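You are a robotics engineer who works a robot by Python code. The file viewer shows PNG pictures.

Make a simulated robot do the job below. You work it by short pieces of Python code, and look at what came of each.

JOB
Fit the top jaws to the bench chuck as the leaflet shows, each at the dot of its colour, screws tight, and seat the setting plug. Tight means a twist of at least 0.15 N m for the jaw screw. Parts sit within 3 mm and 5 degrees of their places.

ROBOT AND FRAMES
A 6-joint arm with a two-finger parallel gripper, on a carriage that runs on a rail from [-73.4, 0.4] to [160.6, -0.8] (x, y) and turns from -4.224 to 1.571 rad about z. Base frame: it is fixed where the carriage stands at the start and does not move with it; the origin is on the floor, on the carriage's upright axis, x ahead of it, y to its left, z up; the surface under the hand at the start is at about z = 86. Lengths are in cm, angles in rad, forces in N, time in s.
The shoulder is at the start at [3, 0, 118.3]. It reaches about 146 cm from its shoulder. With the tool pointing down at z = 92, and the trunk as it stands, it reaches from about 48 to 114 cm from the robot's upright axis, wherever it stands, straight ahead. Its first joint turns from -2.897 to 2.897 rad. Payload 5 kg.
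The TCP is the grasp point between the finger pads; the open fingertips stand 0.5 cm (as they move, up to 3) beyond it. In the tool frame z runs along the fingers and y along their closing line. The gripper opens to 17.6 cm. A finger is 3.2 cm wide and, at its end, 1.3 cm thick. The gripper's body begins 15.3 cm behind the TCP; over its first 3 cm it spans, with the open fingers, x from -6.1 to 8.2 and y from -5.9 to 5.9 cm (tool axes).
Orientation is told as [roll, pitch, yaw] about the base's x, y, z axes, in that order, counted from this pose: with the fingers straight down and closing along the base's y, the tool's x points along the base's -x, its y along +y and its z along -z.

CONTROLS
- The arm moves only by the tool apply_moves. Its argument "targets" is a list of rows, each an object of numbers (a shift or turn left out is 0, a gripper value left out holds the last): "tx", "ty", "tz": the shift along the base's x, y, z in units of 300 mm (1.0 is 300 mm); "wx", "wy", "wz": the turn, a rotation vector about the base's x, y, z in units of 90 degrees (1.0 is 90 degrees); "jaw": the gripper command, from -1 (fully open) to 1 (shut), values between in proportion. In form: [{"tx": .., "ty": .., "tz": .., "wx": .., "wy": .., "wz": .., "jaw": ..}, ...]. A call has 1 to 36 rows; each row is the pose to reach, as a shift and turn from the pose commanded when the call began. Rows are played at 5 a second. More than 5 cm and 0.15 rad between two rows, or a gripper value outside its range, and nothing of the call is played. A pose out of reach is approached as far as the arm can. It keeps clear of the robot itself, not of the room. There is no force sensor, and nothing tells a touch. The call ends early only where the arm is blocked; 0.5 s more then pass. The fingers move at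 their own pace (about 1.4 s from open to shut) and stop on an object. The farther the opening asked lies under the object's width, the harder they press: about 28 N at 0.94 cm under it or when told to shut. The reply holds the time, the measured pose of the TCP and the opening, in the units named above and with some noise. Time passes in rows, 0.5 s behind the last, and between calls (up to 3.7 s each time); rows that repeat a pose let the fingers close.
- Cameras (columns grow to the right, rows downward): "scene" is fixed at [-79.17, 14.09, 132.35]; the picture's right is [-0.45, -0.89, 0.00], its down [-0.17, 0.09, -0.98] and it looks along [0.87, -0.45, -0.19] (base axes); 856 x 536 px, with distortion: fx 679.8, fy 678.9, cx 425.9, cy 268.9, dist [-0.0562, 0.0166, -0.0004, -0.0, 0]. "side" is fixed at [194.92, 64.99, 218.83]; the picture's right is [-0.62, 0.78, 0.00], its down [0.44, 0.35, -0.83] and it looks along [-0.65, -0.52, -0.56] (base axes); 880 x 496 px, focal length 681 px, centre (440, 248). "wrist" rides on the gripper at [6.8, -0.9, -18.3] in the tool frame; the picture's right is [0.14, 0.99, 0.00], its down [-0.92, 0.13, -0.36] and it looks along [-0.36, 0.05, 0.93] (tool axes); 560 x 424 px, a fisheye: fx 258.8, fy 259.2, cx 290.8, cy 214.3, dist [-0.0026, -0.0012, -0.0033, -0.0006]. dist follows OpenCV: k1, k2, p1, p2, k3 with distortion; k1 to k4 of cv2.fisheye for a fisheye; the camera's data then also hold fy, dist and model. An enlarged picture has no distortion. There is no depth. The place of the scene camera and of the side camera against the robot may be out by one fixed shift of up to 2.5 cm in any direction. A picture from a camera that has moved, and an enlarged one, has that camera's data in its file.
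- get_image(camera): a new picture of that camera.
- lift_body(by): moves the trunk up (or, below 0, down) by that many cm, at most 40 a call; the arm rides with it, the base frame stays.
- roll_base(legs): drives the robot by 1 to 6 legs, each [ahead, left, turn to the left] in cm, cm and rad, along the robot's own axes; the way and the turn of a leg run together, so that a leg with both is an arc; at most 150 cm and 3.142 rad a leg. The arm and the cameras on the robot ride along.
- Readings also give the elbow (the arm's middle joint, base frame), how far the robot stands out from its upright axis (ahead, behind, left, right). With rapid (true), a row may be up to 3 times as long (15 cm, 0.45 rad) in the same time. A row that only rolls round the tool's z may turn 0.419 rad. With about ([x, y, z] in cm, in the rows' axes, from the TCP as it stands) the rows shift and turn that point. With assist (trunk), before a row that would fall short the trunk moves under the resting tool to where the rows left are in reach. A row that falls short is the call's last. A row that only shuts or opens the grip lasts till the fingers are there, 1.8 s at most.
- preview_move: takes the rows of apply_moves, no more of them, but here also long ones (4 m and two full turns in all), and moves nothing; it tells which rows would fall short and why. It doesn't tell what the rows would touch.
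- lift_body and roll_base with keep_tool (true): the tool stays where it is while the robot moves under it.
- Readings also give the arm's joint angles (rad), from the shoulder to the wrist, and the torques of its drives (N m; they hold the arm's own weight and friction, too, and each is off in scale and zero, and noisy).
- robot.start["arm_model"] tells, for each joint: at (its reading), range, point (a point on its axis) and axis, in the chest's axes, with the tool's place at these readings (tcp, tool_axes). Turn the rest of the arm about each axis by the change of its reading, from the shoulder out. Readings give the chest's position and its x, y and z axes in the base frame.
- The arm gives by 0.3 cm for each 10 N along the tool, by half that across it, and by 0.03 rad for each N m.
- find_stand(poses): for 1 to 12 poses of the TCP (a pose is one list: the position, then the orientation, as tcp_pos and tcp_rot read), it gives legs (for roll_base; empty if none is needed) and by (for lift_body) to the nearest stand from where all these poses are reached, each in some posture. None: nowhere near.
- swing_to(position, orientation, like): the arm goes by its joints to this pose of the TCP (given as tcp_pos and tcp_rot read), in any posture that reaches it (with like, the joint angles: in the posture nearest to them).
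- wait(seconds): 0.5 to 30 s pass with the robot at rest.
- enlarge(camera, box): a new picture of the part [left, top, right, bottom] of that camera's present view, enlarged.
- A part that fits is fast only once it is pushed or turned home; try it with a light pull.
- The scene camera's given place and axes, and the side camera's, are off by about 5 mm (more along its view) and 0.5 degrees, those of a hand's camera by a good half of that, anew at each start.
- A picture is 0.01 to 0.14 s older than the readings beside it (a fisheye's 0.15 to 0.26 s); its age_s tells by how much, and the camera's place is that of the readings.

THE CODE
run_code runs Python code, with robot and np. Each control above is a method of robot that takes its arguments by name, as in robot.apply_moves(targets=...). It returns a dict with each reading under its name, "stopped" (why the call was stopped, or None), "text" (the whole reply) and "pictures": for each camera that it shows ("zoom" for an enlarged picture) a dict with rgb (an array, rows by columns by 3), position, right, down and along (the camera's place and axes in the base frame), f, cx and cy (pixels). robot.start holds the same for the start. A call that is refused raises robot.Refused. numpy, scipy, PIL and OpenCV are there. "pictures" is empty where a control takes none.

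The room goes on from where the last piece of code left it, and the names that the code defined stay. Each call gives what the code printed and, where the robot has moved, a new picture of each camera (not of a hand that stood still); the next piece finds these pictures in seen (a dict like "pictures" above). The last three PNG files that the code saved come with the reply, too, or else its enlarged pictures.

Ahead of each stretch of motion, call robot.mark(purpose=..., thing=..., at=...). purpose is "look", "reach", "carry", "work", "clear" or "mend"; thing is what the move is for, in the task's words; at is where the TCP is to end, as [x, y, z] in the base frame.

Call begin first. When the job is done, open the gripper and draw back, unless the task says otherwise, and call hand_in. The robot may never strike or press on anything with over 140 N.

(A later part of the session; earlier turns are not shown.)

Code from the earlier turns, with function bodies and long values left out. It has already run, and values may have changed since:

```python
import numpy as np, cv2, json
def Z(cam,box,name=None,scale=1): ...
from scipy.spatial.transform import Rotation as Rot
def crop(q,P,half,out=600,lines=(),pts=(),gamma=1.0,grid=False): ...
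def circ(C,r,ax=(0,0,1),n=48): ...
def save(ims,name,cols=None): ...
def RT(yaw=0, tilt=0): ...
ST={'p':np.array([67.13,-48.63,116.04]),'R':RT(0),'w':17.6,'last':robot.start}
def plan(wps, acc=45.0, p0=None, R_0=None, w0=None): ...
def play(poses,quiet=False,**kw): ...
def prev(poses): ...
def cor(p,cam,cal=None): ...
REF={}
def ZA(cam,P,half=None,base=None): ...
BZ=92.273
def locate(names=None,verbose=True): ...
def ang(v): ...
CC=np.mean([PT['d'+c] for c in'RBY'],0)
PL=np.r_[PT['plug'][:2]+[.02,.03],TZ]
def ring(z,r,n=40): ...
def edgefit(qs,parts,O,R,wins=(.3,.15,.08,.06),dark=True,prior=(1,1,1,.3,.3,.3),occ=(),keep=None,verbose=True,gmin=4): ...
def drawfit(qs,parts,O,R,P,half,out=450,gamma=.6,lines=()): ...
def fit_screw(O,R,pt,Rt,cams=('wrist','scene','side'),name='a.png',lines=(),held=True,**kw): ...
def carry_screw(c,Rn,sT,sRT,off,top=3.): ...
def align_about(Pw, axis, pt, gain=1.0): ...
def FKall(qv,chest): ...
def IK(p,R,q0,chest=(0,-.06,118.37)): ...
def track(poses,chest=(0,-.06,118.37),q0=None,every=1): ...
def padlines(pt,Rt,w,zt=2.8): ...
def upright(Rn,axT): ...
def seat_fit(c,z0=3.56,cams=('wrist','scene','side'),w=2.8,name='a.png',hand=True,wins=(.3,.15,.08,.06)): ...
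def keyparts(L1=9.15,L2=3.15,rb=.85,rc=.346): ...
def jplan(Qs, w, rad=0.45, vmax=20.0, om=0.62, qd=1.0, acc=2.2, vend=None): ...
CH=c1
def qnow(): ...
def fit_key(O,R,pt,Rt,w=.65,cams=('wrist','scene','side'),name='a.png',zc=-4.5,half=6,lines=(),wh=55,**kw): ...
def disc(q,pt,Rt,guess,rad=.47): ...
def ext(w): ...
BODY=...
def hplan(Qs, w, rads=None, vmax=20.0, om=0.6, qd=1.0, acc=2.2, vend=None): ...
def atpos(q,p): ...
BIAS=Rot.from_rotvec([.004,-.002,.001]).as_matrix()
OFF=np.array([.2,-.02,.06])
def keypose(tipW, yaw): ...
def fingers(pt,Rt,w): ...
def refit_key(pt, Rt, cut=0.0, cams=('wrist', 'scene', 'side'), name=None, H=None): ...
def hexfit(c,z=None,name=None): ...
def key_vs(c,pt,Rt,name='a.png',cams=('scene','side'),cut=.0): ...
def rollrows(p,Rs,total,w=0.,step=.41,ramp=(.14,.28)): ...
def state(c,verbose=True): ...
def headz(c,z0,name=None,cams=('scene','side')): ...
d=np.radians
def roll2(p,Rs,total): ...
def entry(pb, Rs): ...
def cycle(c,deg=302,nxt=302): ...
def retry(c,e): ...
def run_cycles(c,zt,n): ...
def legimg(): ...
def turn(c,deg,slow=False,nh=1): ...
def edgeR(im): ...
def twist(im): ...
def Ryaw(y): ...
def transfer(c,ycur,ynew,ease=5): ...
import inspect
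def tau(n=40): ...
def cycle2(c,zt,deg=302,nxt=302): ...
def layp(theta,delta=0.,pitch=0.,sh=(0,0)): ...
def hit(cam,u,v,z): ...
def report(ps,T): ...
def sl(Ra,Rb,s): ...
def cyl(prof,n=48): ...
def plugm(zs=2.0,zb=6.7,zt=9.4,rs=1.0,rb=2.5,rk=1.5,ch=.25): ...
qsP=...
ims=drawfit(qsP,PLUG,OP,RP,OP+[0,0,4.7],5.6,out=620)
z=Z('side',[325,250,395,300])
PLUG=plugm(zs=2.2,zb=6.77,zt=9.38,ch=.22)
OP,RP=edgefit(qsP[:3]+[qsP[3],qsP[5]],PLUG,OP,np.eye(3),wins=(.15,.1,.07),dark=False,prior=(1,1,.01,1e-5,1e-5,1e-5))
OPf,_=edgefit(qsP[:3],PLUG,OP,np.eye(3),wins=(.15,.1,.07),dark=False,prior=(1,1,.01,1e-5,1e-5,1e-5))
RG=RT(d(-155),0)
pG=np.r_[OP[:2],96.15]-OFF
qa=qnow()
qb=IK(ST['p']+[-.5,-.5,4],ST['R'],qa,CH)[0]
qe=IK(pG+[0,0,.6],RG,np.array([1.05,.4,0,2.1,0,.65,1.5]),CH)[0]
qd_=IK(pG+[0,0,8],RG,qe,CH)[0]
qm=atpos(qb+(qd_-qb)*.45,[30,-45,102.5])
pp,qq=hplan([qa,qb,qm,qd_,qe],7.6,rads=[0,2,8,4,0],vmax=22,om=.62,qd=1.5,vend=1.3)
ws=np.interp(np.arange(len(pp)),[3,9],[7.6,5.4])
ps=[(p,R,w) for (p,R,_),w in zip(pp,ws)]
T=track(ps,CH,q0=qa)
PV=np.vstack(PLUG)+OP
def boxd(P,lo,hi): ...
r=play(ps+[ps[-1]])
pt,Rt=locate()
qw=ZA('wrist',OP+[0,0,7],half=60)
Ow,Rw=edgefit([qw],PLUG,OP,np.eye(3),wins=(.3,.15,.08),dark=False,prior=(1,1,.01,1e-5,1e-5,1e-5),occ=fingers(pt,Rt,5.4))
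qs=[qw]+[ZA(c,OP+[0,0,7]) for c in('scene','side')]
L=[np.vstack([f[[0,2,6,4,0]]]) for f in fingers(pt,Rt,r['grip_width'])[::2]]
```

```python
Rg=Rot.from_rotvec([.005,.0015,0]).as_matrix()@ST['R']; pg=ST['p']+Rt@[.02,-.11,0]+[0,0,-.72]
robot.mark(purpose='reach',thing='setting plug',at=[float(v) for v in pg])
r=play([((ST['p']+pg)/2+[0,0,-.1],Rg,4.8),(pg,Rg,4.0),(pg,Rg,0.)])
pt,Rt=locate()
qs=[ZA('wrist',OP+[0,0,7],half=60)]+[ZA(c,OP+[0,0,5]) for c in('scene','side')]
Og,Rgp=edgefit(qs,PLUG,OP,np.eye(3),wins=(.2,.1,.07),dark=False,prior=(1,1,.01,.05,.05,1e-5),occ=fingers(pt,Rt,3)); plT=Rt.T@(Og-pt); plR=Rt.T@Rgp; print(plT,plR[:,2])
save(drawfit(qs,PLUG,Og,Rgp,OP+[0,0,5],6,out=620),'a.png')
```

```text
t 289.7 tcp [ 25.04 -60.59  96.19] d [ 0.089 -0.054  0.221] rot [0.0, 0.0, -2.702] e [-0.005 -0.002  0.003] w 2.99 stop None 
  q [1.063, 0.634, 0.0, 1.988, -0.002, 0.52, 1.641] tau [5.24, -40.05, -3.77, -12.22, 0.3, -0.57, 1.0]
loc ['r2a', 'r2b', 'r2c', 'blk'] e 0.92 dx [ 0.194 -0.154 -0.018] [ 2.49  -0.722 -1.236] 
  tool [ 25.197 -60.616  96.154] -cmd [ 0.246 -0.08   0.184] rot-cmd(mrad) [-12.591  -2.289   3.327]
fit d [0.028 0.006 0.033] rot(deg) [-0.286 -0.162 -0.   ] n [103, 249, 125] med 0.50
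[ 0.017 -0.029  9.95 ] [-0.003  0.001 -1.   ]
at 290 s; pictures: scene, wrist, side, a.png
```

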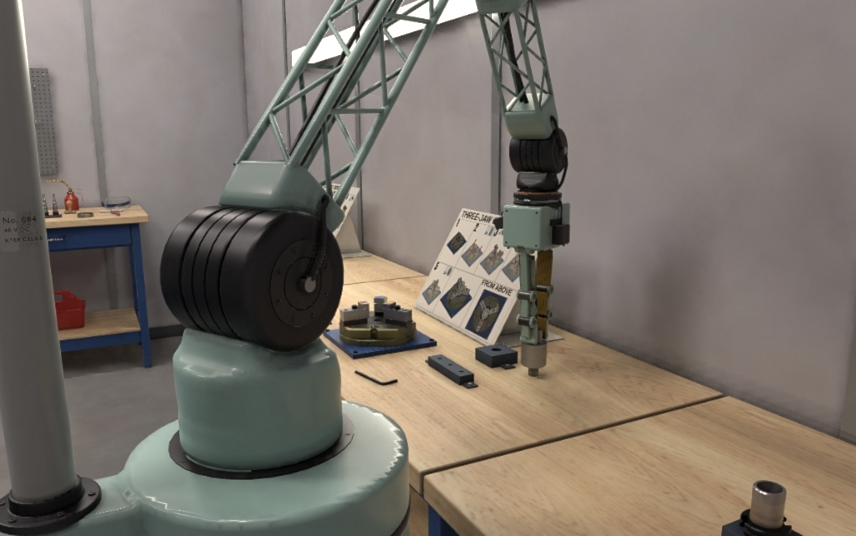

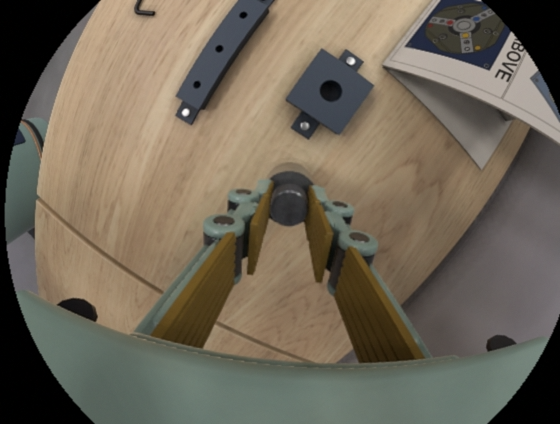

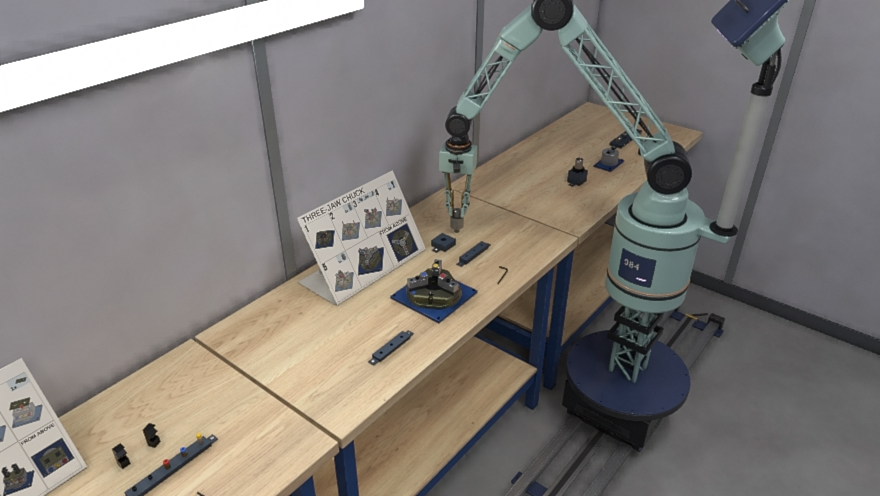

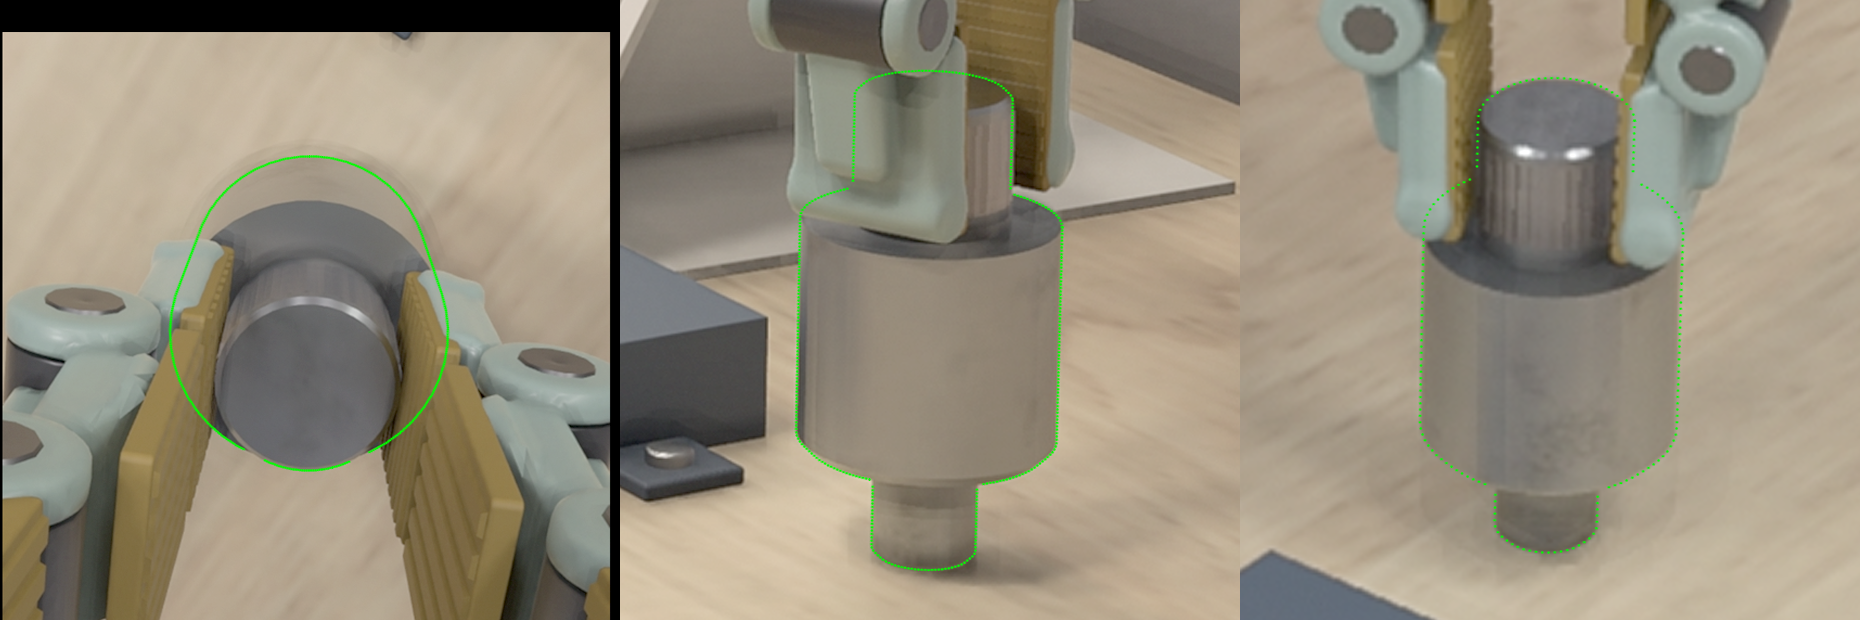

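```python
Rc=RT(d(-155),0); Rc=BIAS.T@Rc
ph=np.r_[CC[:2],95.67+.7-2.2+9.95]-OFF; p0=ST['p'].copy()
ps=plan([dict(p=p0+[0,0,8],v=16,r=5),dict(p=p0+(ph-p0)*[.55,.55,0]+[0,0,13.3],R=Rc,v=22,r=8),dict(p=np.r_[ph[:2],109.3],v=20,r=2.6),dict(p=ph,v=9)],acc=32)
for p,R,w in ps: b=p+OFF+R@plT; print(b.round(1),'rC %.1f'%np.linalg.norm(b[:2]-CC[:2]),end='; ')
prev(ps)
ok=all((p+OFF+R@plT)[2]>97.3 or np.linalg.norm((p+OFF+R@plT)[:2]-CC[:2])>12 or np.linalg.norm((p+OFF+R@plT)[:2]-CC[:2])<.3 for p,R,w in ps); print(ok)
def plugfit(name='a.png',z0=None,verbose=True):
    pt,Rt=locate(verbose=verbose); O=pt+Rt@plT; R=Rt@plR
    qs=[ZA('wrist',O+[0,0,6],half=60)]+[ZA(c,O+[0,0,4]) for c in('scene','side')]
    return pt,Rt,O,R,qs
if ok:
    robot.mark(purpose='carry',thing='setting plug',at=[float(v) for v in ph+[0,0,-5.3]])
    r=play(ps+[ps[-1]])
    pt,Rt,O,R,qs=plugfit(); print('by grip',O-np.r_[CC[:2],91.097],R[:,2])
    O2,R2=edgefit(qs,PLUG,O,R,wins=(.2,.1,.07),dark=False,prior=(1,1,1,.05,.05,1e-5),occ=fingers(pt,Rt,3),keep=lambda q,s:s[0][2]>2.3); print('fit',O2-np.r_[CC[:2],91.097],R2[:,2],'in tool',Rt.T@(O2-pt))
    save(drawfit(qs,PLUG,O2,R2,O+[0,0,3],6.5,out=620,lines=[circ(np.r_[CC[:2],91.097],1.06),circ(np.r_[CC[:2],95.67],2.55)]),'a.png')
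```

```text
[ 25.1 -60.5  86.7] rC 39.6; [ 25.1 -60.5  88.4] rC 39.6; [ 25.2 -60.4  91.2] rC 39.5; [ 26.8 -59.6  94. ] rC 37.7; [ 30.1 -58.   95.4] rC 34.1; [ 33.7 -56.2  96.4] rC 30.0; [ 37.4 -54.4  97.4] rC 26.0; [ 41.  -52.6  98.3] rC 22.0; [ 44.5 -50.9  98.9] rC 18.0; [ 48.  -49.1  99.3] rC 14.1; [ 51.4 -47.4  99.4] rC 10.3; [ 54.8 -45.7  99.4] rC 6.5; [ 58.2 -44.1  99.4] rC 2.7; [ 60.4 -43.   98.2] rC 0.3; [ 60.6 -42.9  96.3] rC 0.0; [ 60.6 -42.9  94.7] rC 0.0; [ 60.6 -42.9  94.2] rC 0.0; 17 every row is in reach
True
t 293.6 tcp [ 60.6  -42.97 104.21] d [ 0.19  -0.142  0.15 ] rot [0.008, -0.002, -2.709] e [-0.004 -0.004 -0.003] w 2.99 stop None 
  q [0.552, 0.67, 0.0, 1.655, -0.009, 0.813, 2.162] tau [3.56, -49.54, -5.43, -18.1, 0.16, -0.38, 0.61]
loc ['bY', 'bB', 'r1a', 'r2a', 'r2b', 'blk', 'JB', 'PB', 'PY', 'JR', 'PR'] e 0.51 dx [ 0.126 -0.132  0.099] [1.537 0.93  0.893] 
  tool [ 60.622 -42.895 104.215] -cmd [ 0.213 -0.067  0.155] rot-cmd(mrad) [-7.548 -2.719 -2.71 ]
by grip [ 0.023 -0.128  3.168] [-0.003  0.009  1.   ]
fit d [-0.011 -0.001  0.022] rot(deg) [-0.198  0.086  0.   ] n [162, 124, 94] med 0.68
fit [ 0.012 -0.129  3.19 ] [-0.001  0.012  1.   ] in tool [ 0.007 -0.032  9.928]
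at 294 s; pictures: scene, wrist, side, a.png
```

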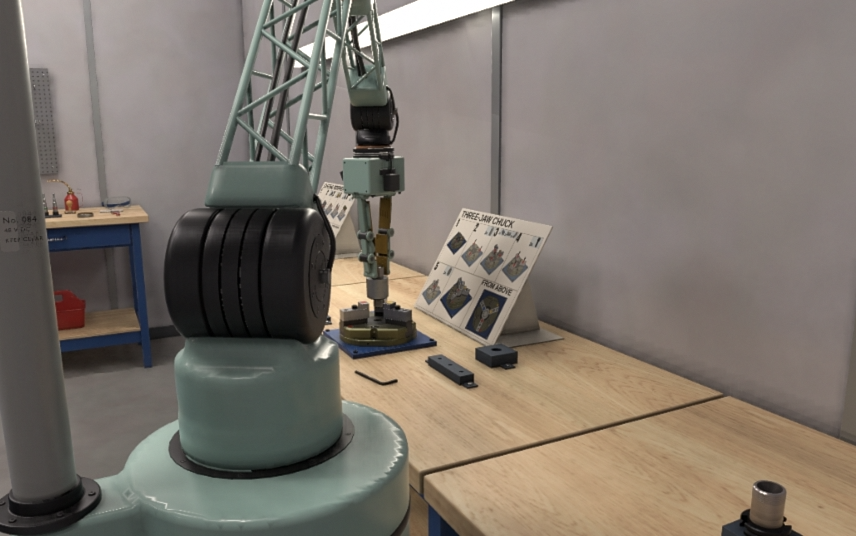

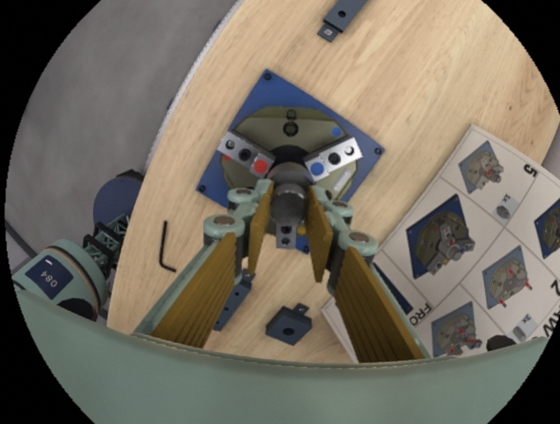

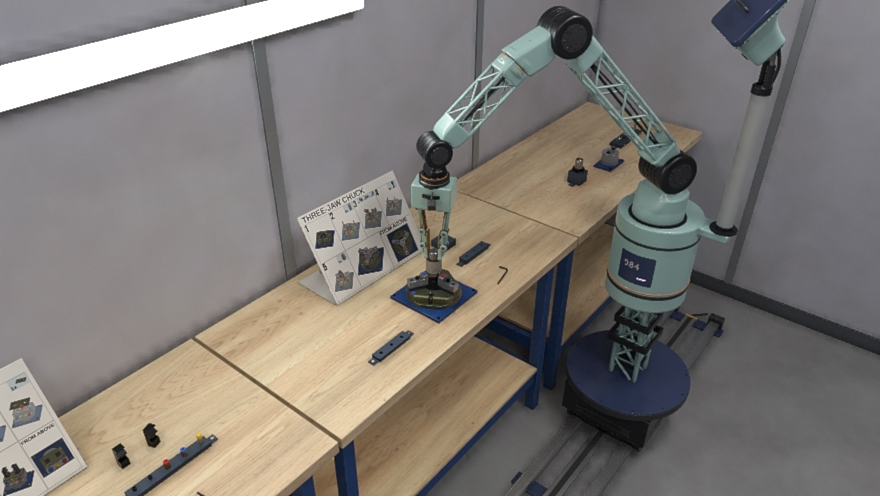

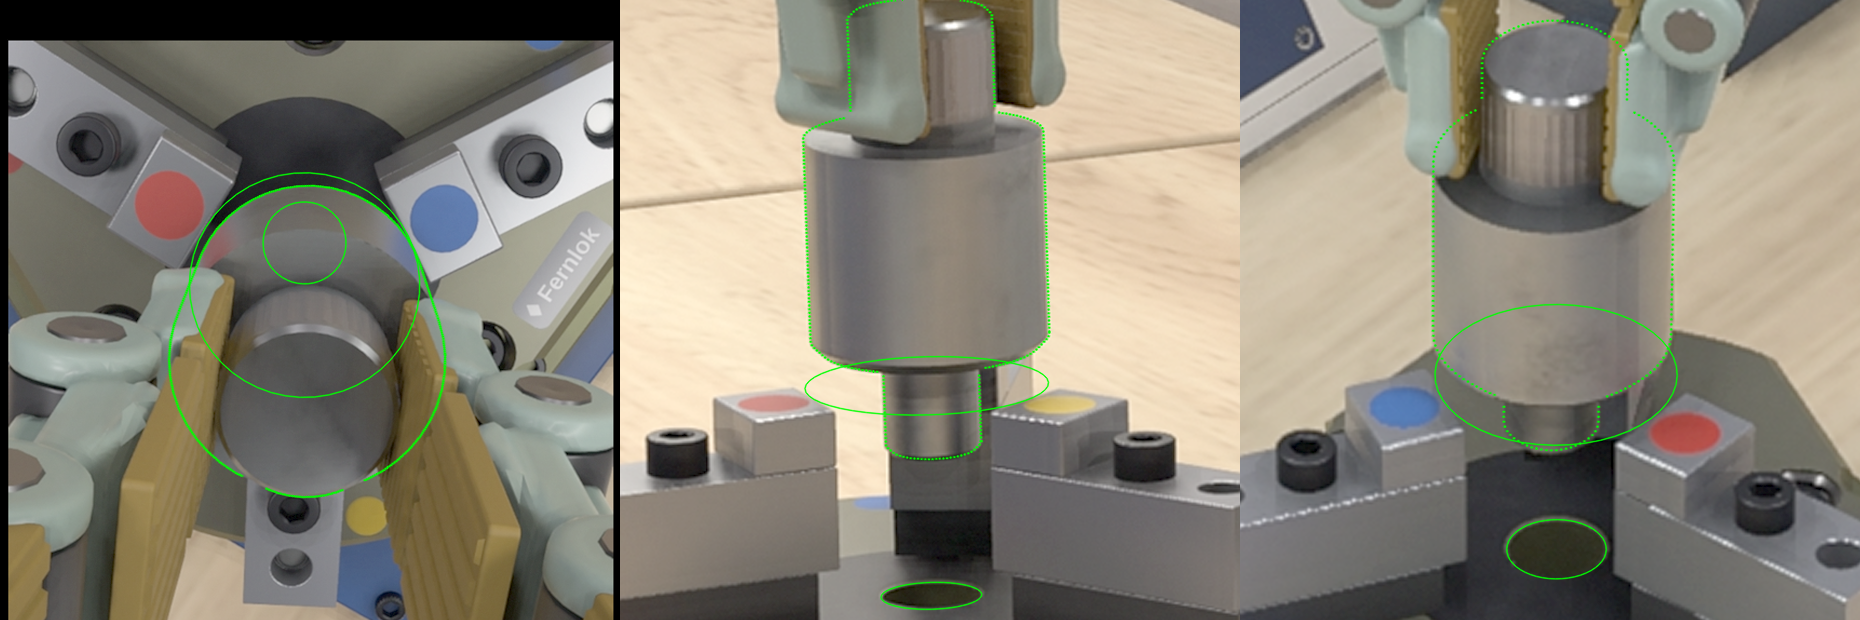

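```python
Q=Rot.from_rotvec([.0105,.002,0]).as_matrix(); off=pt-ST['p']
pc=O2+Q@(pt-O2)-off+[-.015,.128,0]; Rp=Q@ST['R']
robot.mark(purpose='carry',thing='setting plug',at=[float(v) for v in pc+[0,0,-5.4]])
ps=[(pc+[0,0,-.15],Rp,0.)]+plan([dict(p=pc+[0,0,-3.75],v=3.5)],p0=pc+[0,0,-.15],R_0=Rp,acc=12)
r=play(ps)
pt,Rt,O,R,qs=plugfit(); print('by grip',O-np.r_[CC[:2],91.097],R[:,2])
O2,R2=edgefit(qs[1:],PLUG,O,R,wins=(.2,.1,.07),dark=False,prior=(1,1,1,.01,.01,1e-5),occ=fingers(pt,Rt,3),keep=lambda q,s:s[0][2]>5.6); print('fit',O2-np.r_[CC[:2],91.097],R2[:,2],'in tool',Rt.T@(O2-pt))
save(drawfit(qs,PLUG,O2,R2,O+[0,0,4],6.5,out=620),'a.png')
```

```text
t 295.4 tcp [ 60.51 -42.93 100.51] d [ 0.096 -0.125  0.2  ] rot [-0.008, -0.002, -2.709] e [-0.     0.001 -0.003] w 2.99 stop None 
  q [0.555, 0.71, 0.0, 1.667, 0.003, 0.771, 2.152] tau [5.58, -49.11, -6.17, -19.08, -0.46, -1.27, 0.79]
loc ['bY', 'bB', 'r2a', 'r2b', 'r2c', 'JB', 'PB', 'PY', 'JR', 'PR'] e 0.54 dx [ 0.204 -0.235  0.146] [0.145 1.562 3.189] 
  tool [ 60.626 -42.877 100.626] -cmd [ 0.211 -0.072  0.316] rot-cmd(mrad) [-5.221  0.591 -2.22 ]
by grip [-0.026  0.018 -0.42 ] [ 0.003 -0.004  1.   ]
fit d [ 0.012  0.007 -0.088] rot(deg) [-0.045 -0.039 -0.   ] n [43, 20] med 0.50
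fit [-0.014  0.025 -0.508] [ 0.002 -0.003  1.   ] in tool [ 0.032 -0.03  10.038]
at 295 s; pictures: scene, wrist, side, a.png
```

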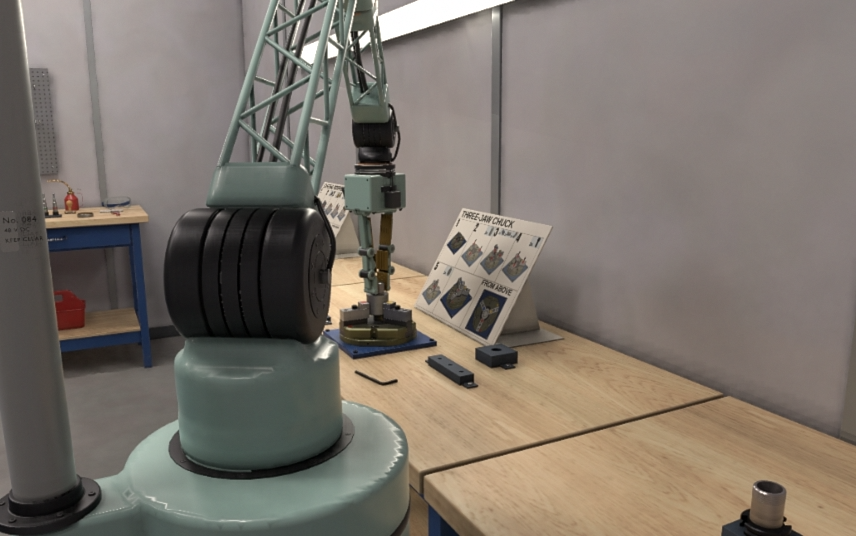

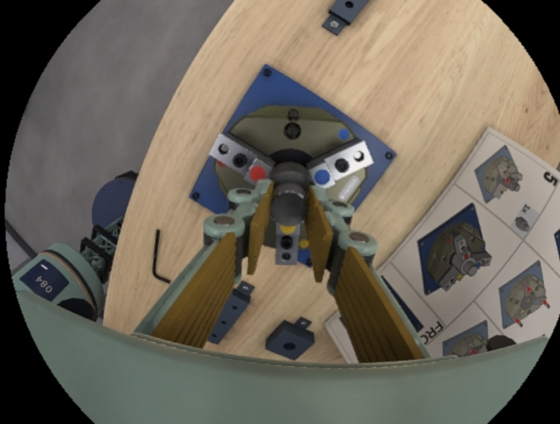

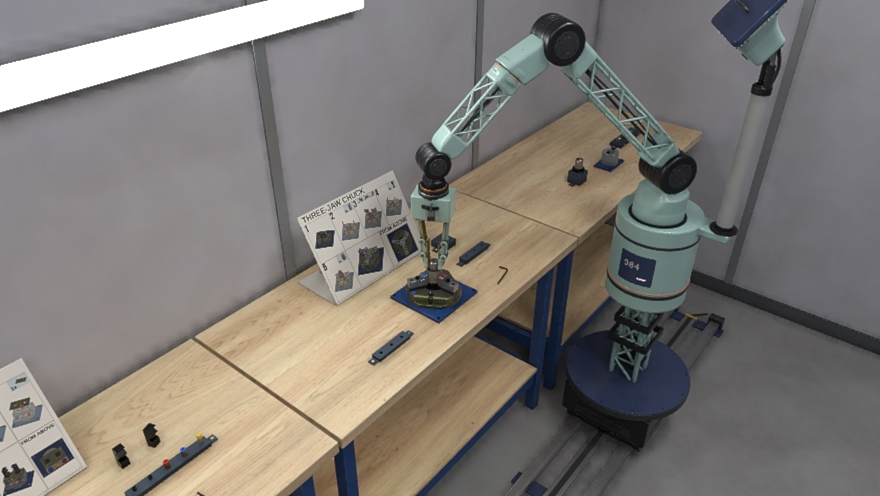

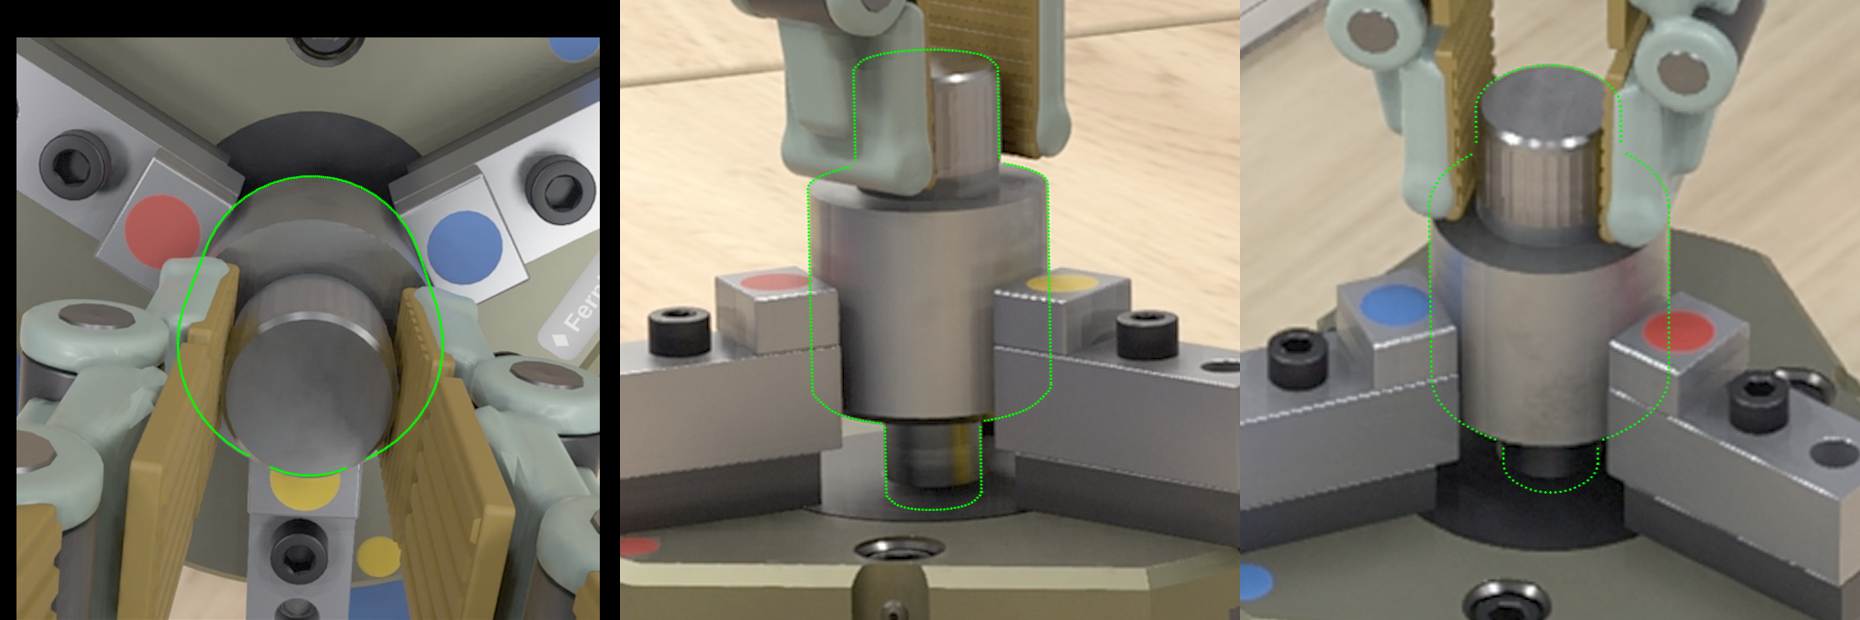

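```python
pz=ST['p']+[0,0,-1.69-.4]
robot.mark(purpose='work',thing='setting plug',at=[float(v) for v in pz+[0,0,.4]])
ps=plan([dict(p=pz,v=3.)],acc=10); r=play(ps+[ps[-1]])
pt,Rt,O,R,qs=plugfit(); print('by grip',O-np.r_[CC[:2],91.097],R[:,2])
O2,R2=edgefit(qs[1:],PLUG,O,R,wins=(.2,.1,.07),dark=False,prior=(1,1,1,.01,.01,1e-5),occ=fingers(pt,Rt,3),keep=lambda q,s:s[0][2]>6.9); print('fit',O2-np.r_[CC[:2],91.097],R2[:,2],'in tool',Rt.T@(O2-pt))
save(drawfit(qs,[],O2,R2,O+[0,0,5.5],6,out=620,lines=[circ(np.r_[CC[:2],91.097+6.77-2.2],2.5),circ(np.r_[CC[:2],91.097+9.38-2.2],1.38)]),'a.png')
```

```text
t 296.7 tcp [ 60.46 -42.85  98.96] d [ 0.046 -0.045  0.74 ] rot [-0.005, -0.002, -2.71] e [-0.003 -0.    -0.004] w 2.99 stop None 
  q [0.555, 0.728, 0.0, 1.674, 0.003, 0.745, 2.15] tau [2.29, -41.49, -5.73, -14.56, -0.06, -1.26, 0.72]
loc ['bY', 'r2a', 'r2b', 'JB', 'JY', 'PB', 'PY', 'PR'] e 0.42 dx [ 0.291 -0.239  0.066] [-0.575  2.524  1.081] 
  tool [ 60.62  -42.872  98.851] -cmd [ 0.206 -0.067  0.631] rot-cmd(mrad) [-4.25   0.155 -2.388]
by grip [-0.027  0.033 -2.196] [ 0.002 -0.005  1.   ]
fit d [-0.031  0.033  0.003] rot(deg) [-0.002  0.     0.   ] n [15] med 0.18
fit [-0.058  0.066 -2.193] [ 0.002 -0.005  1.   ] in tool [ 0.003 -0.072  9.947]
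at 297 s; pictures: scene, wrist, side, a.png
```

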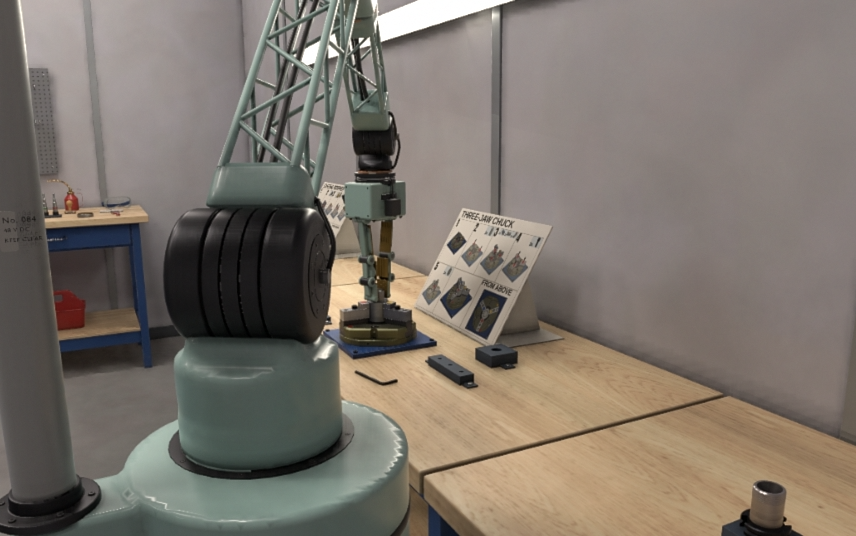

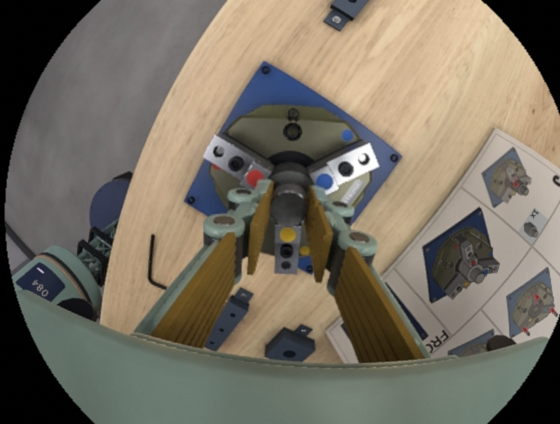

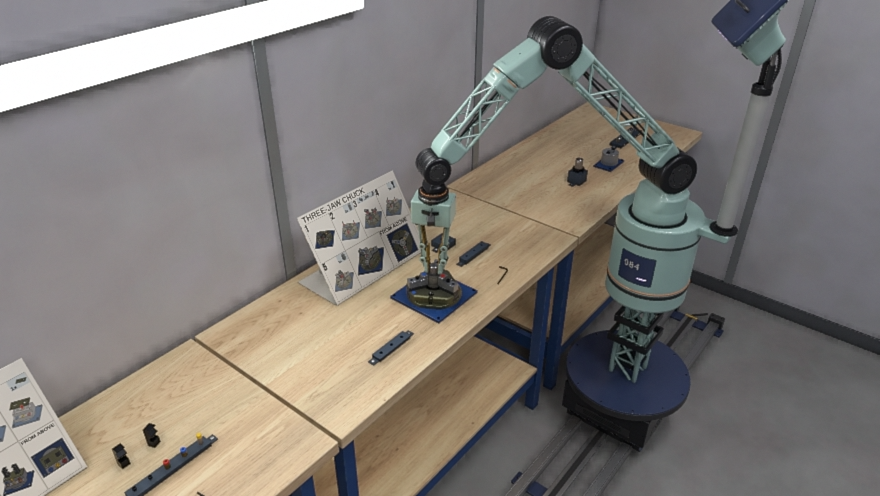

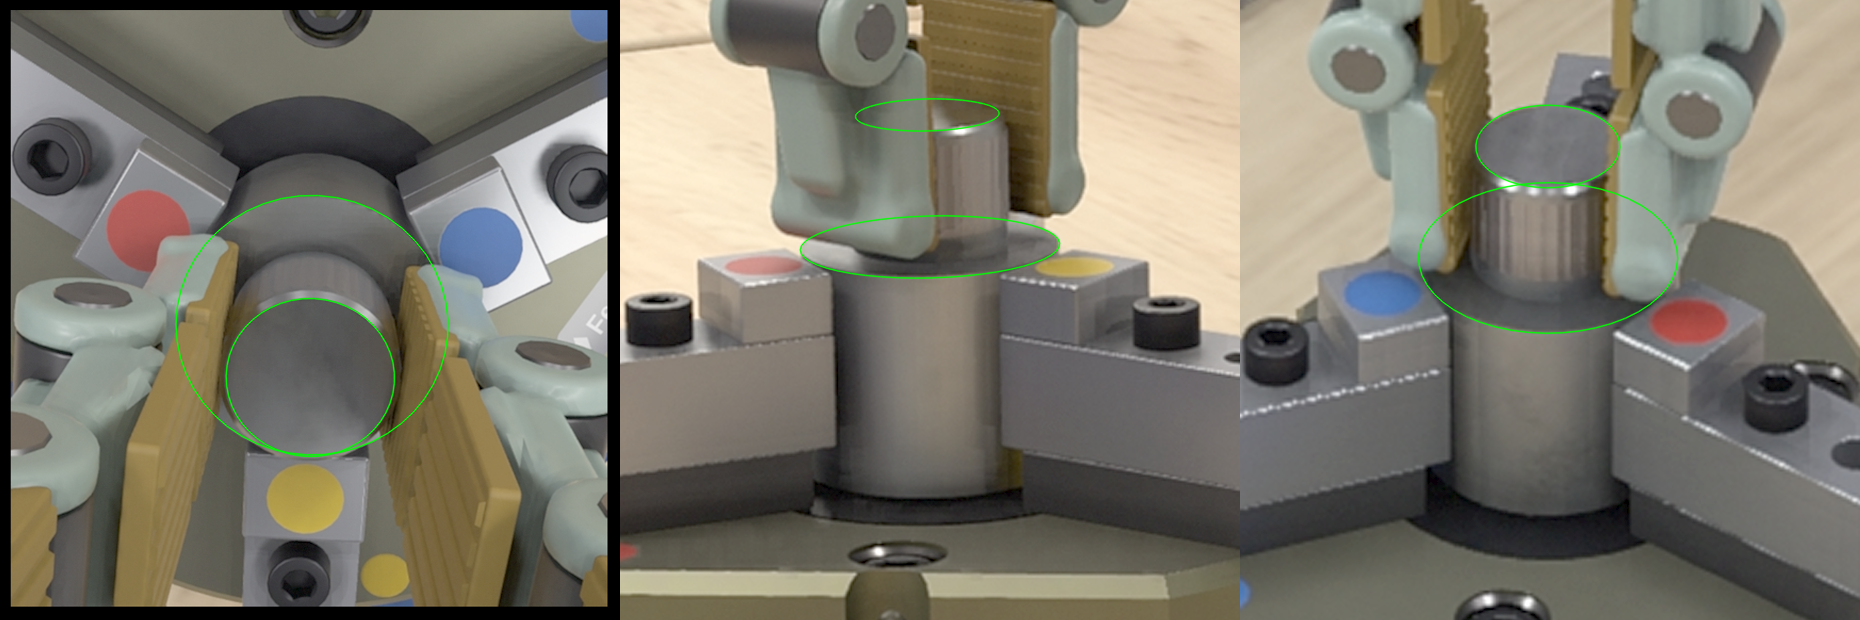

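```python
p1=ST['p']+[0,0,.45]; pe=np.array([52.,-35.,118.]); R_=ST['R']
robot.mark(purpose='clear',thing='setting plug',at=[float(v) for v in pe])
ps=[(p1,R_,0.),(p1,R_,4.8)]+plan([dict(p=p1+[0,0,9],w=9.,v=16,r=4.5),dict(p=pe,w=17.6,v=20)],p0=p1,R_0=R_,w0=4.8,acc=35)
r=play(ps+[ps[-1]])
pt,Rt=locate()
C=np.r_[CC[:2],94.5]; qs=[ZA('wrist',C,half=60)]+[ZA(c,C) for c in('scene','side')]
Of,Rf=edgefit(qs,PLUG,np.r_[CC[:2],91.097-2.2],np.eye(3),wins=(.15,.1,.07),dark=False,prior=(1,1,1,.01,.01,1e-5),keep=lambda q,s:s[0][2]>6.7); print('plug off',Of-np.r_[CC[:2],91.097-2.2],Rf[:,2])
for c in 'YRB': print(c,'gap %.3f'%headz(c,BZ+3.0,cams=('side',) if c=='B' else ('scene','side') if c=='R' else ('scene',)))
save([crop(q,C,11,640,gamma=.7) for q in qs],'a.png')
z=Z('side',[352,228,424,284]); save([z['rgb']],'b.png')
```

```text
t 300.0 tcp [ 51.93 -34.94 118.09] d [-0.07  0.06  0.09] rot [-0.004, -0.001, -2.702] e [-0.003 -0.001  0.004] w 17.63 stop None 
  q [0.524, 0.408, 0.0, 1.81, 0.002, 0.927, 2.176] tau [3.19, -32.83, -3.58, -16.84, 0.02, -0.56, 0.67]
loc ['bR', 'bB', 'r1a', 'r1b', 'r2a', 'r2b', 'r2c', 'blk', 'JB', 'JY', 'PB', 'PY', 'JR', 'PR'] e 0.27 dx [ 0.177 -0.034 -0.07 ] [ 0.108 -1.528 -0.574] 
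  tool [ 52.128 -35.024 118.023] -cmd [ 0.128 -0.024  0.023] rot-cmd(mrad) [-10.512  -5.681   4.764]
fit d [-0.004 -0.011  0.018] rot(deg) [-0.143 -0.047 -0.   ] n [110, 117, 71] med 0.42
plug off [-0.004 -0.011  0.018] [-0.001  0.002  1.   ]
Y gap 0.020
R gap 0.002
B gap -0.013
at 300 s; pictures: scene, wrist, side, a.png, b.png
```

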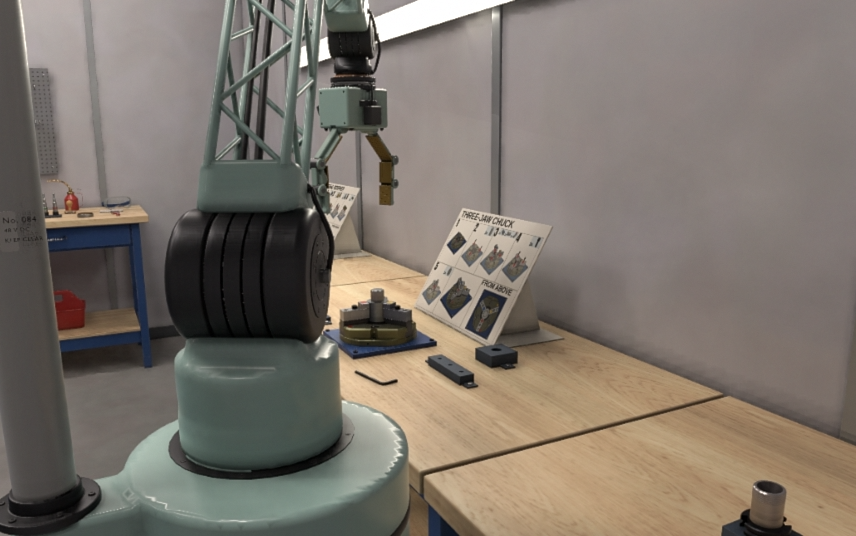

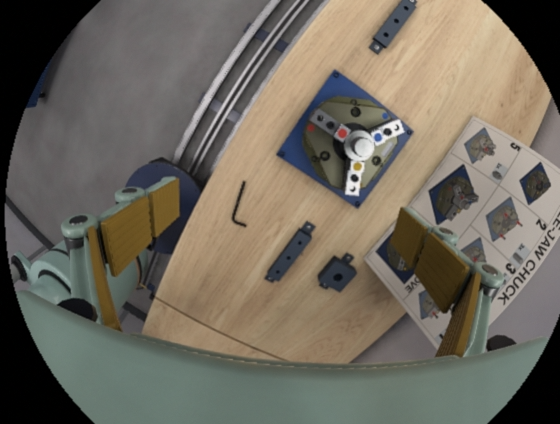

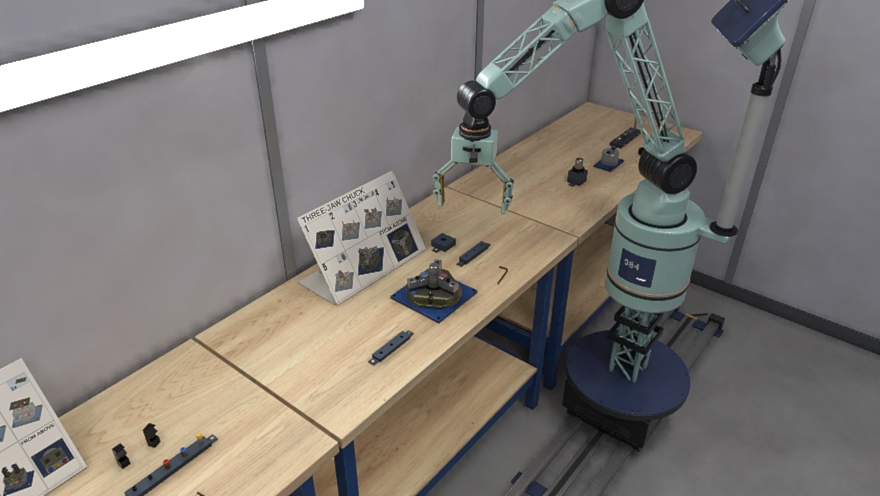

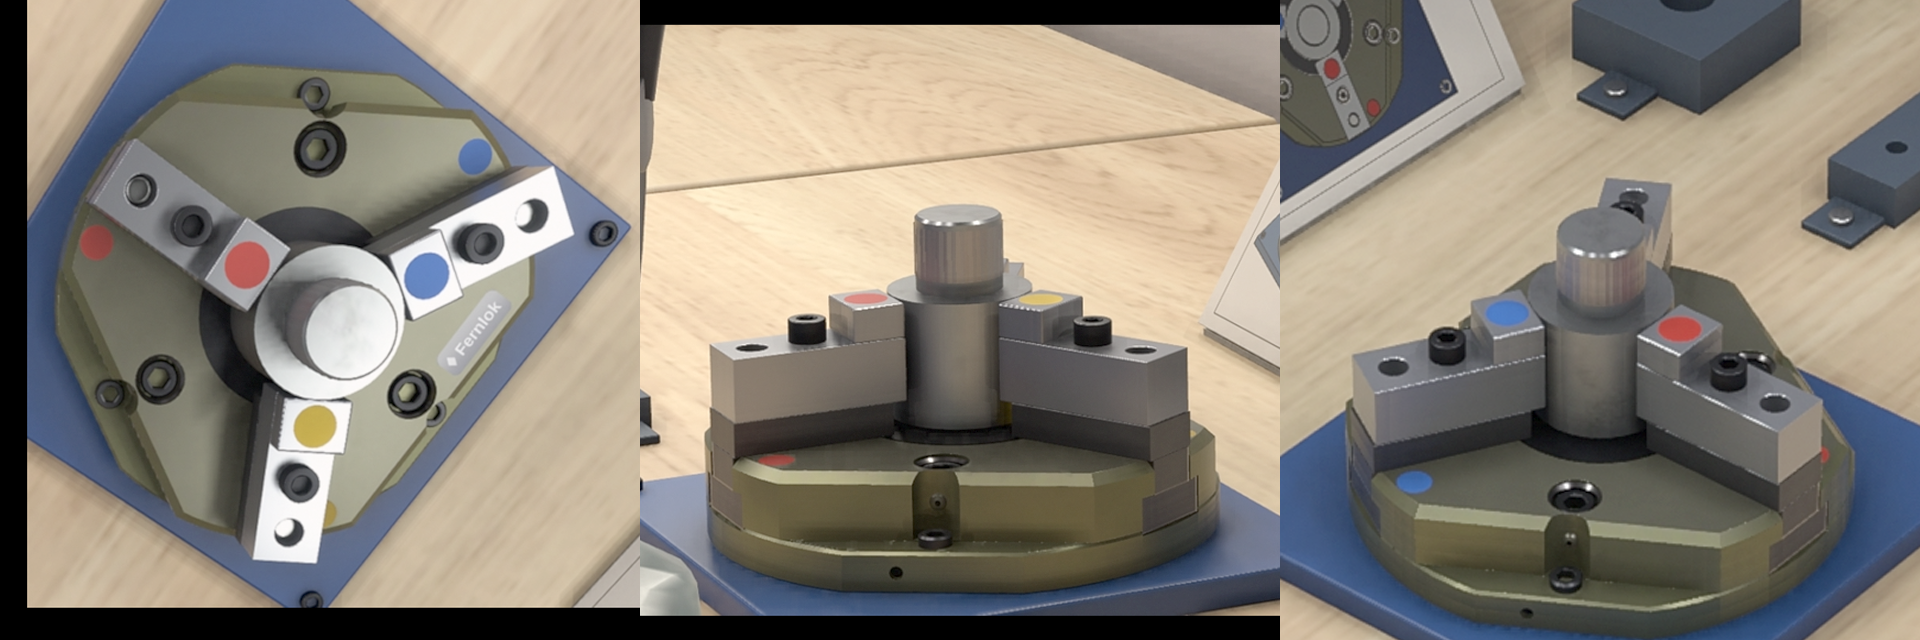

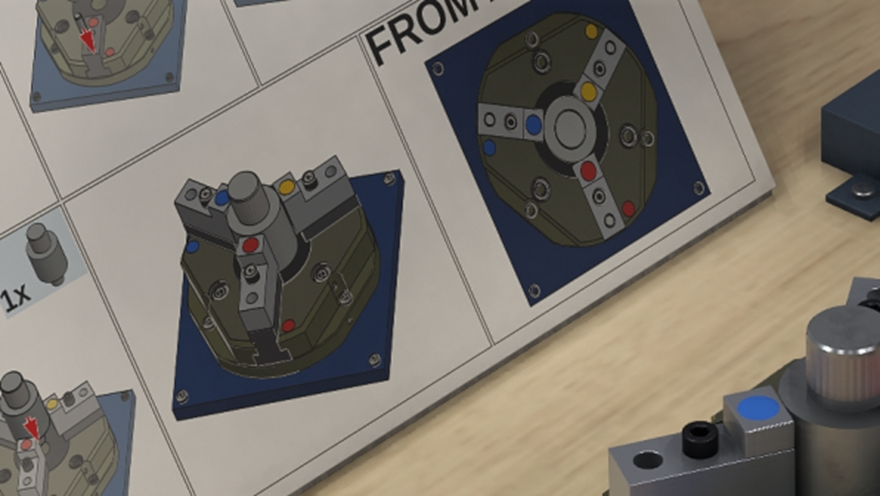

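Request:
hand_in()

```text
Handed in.
```

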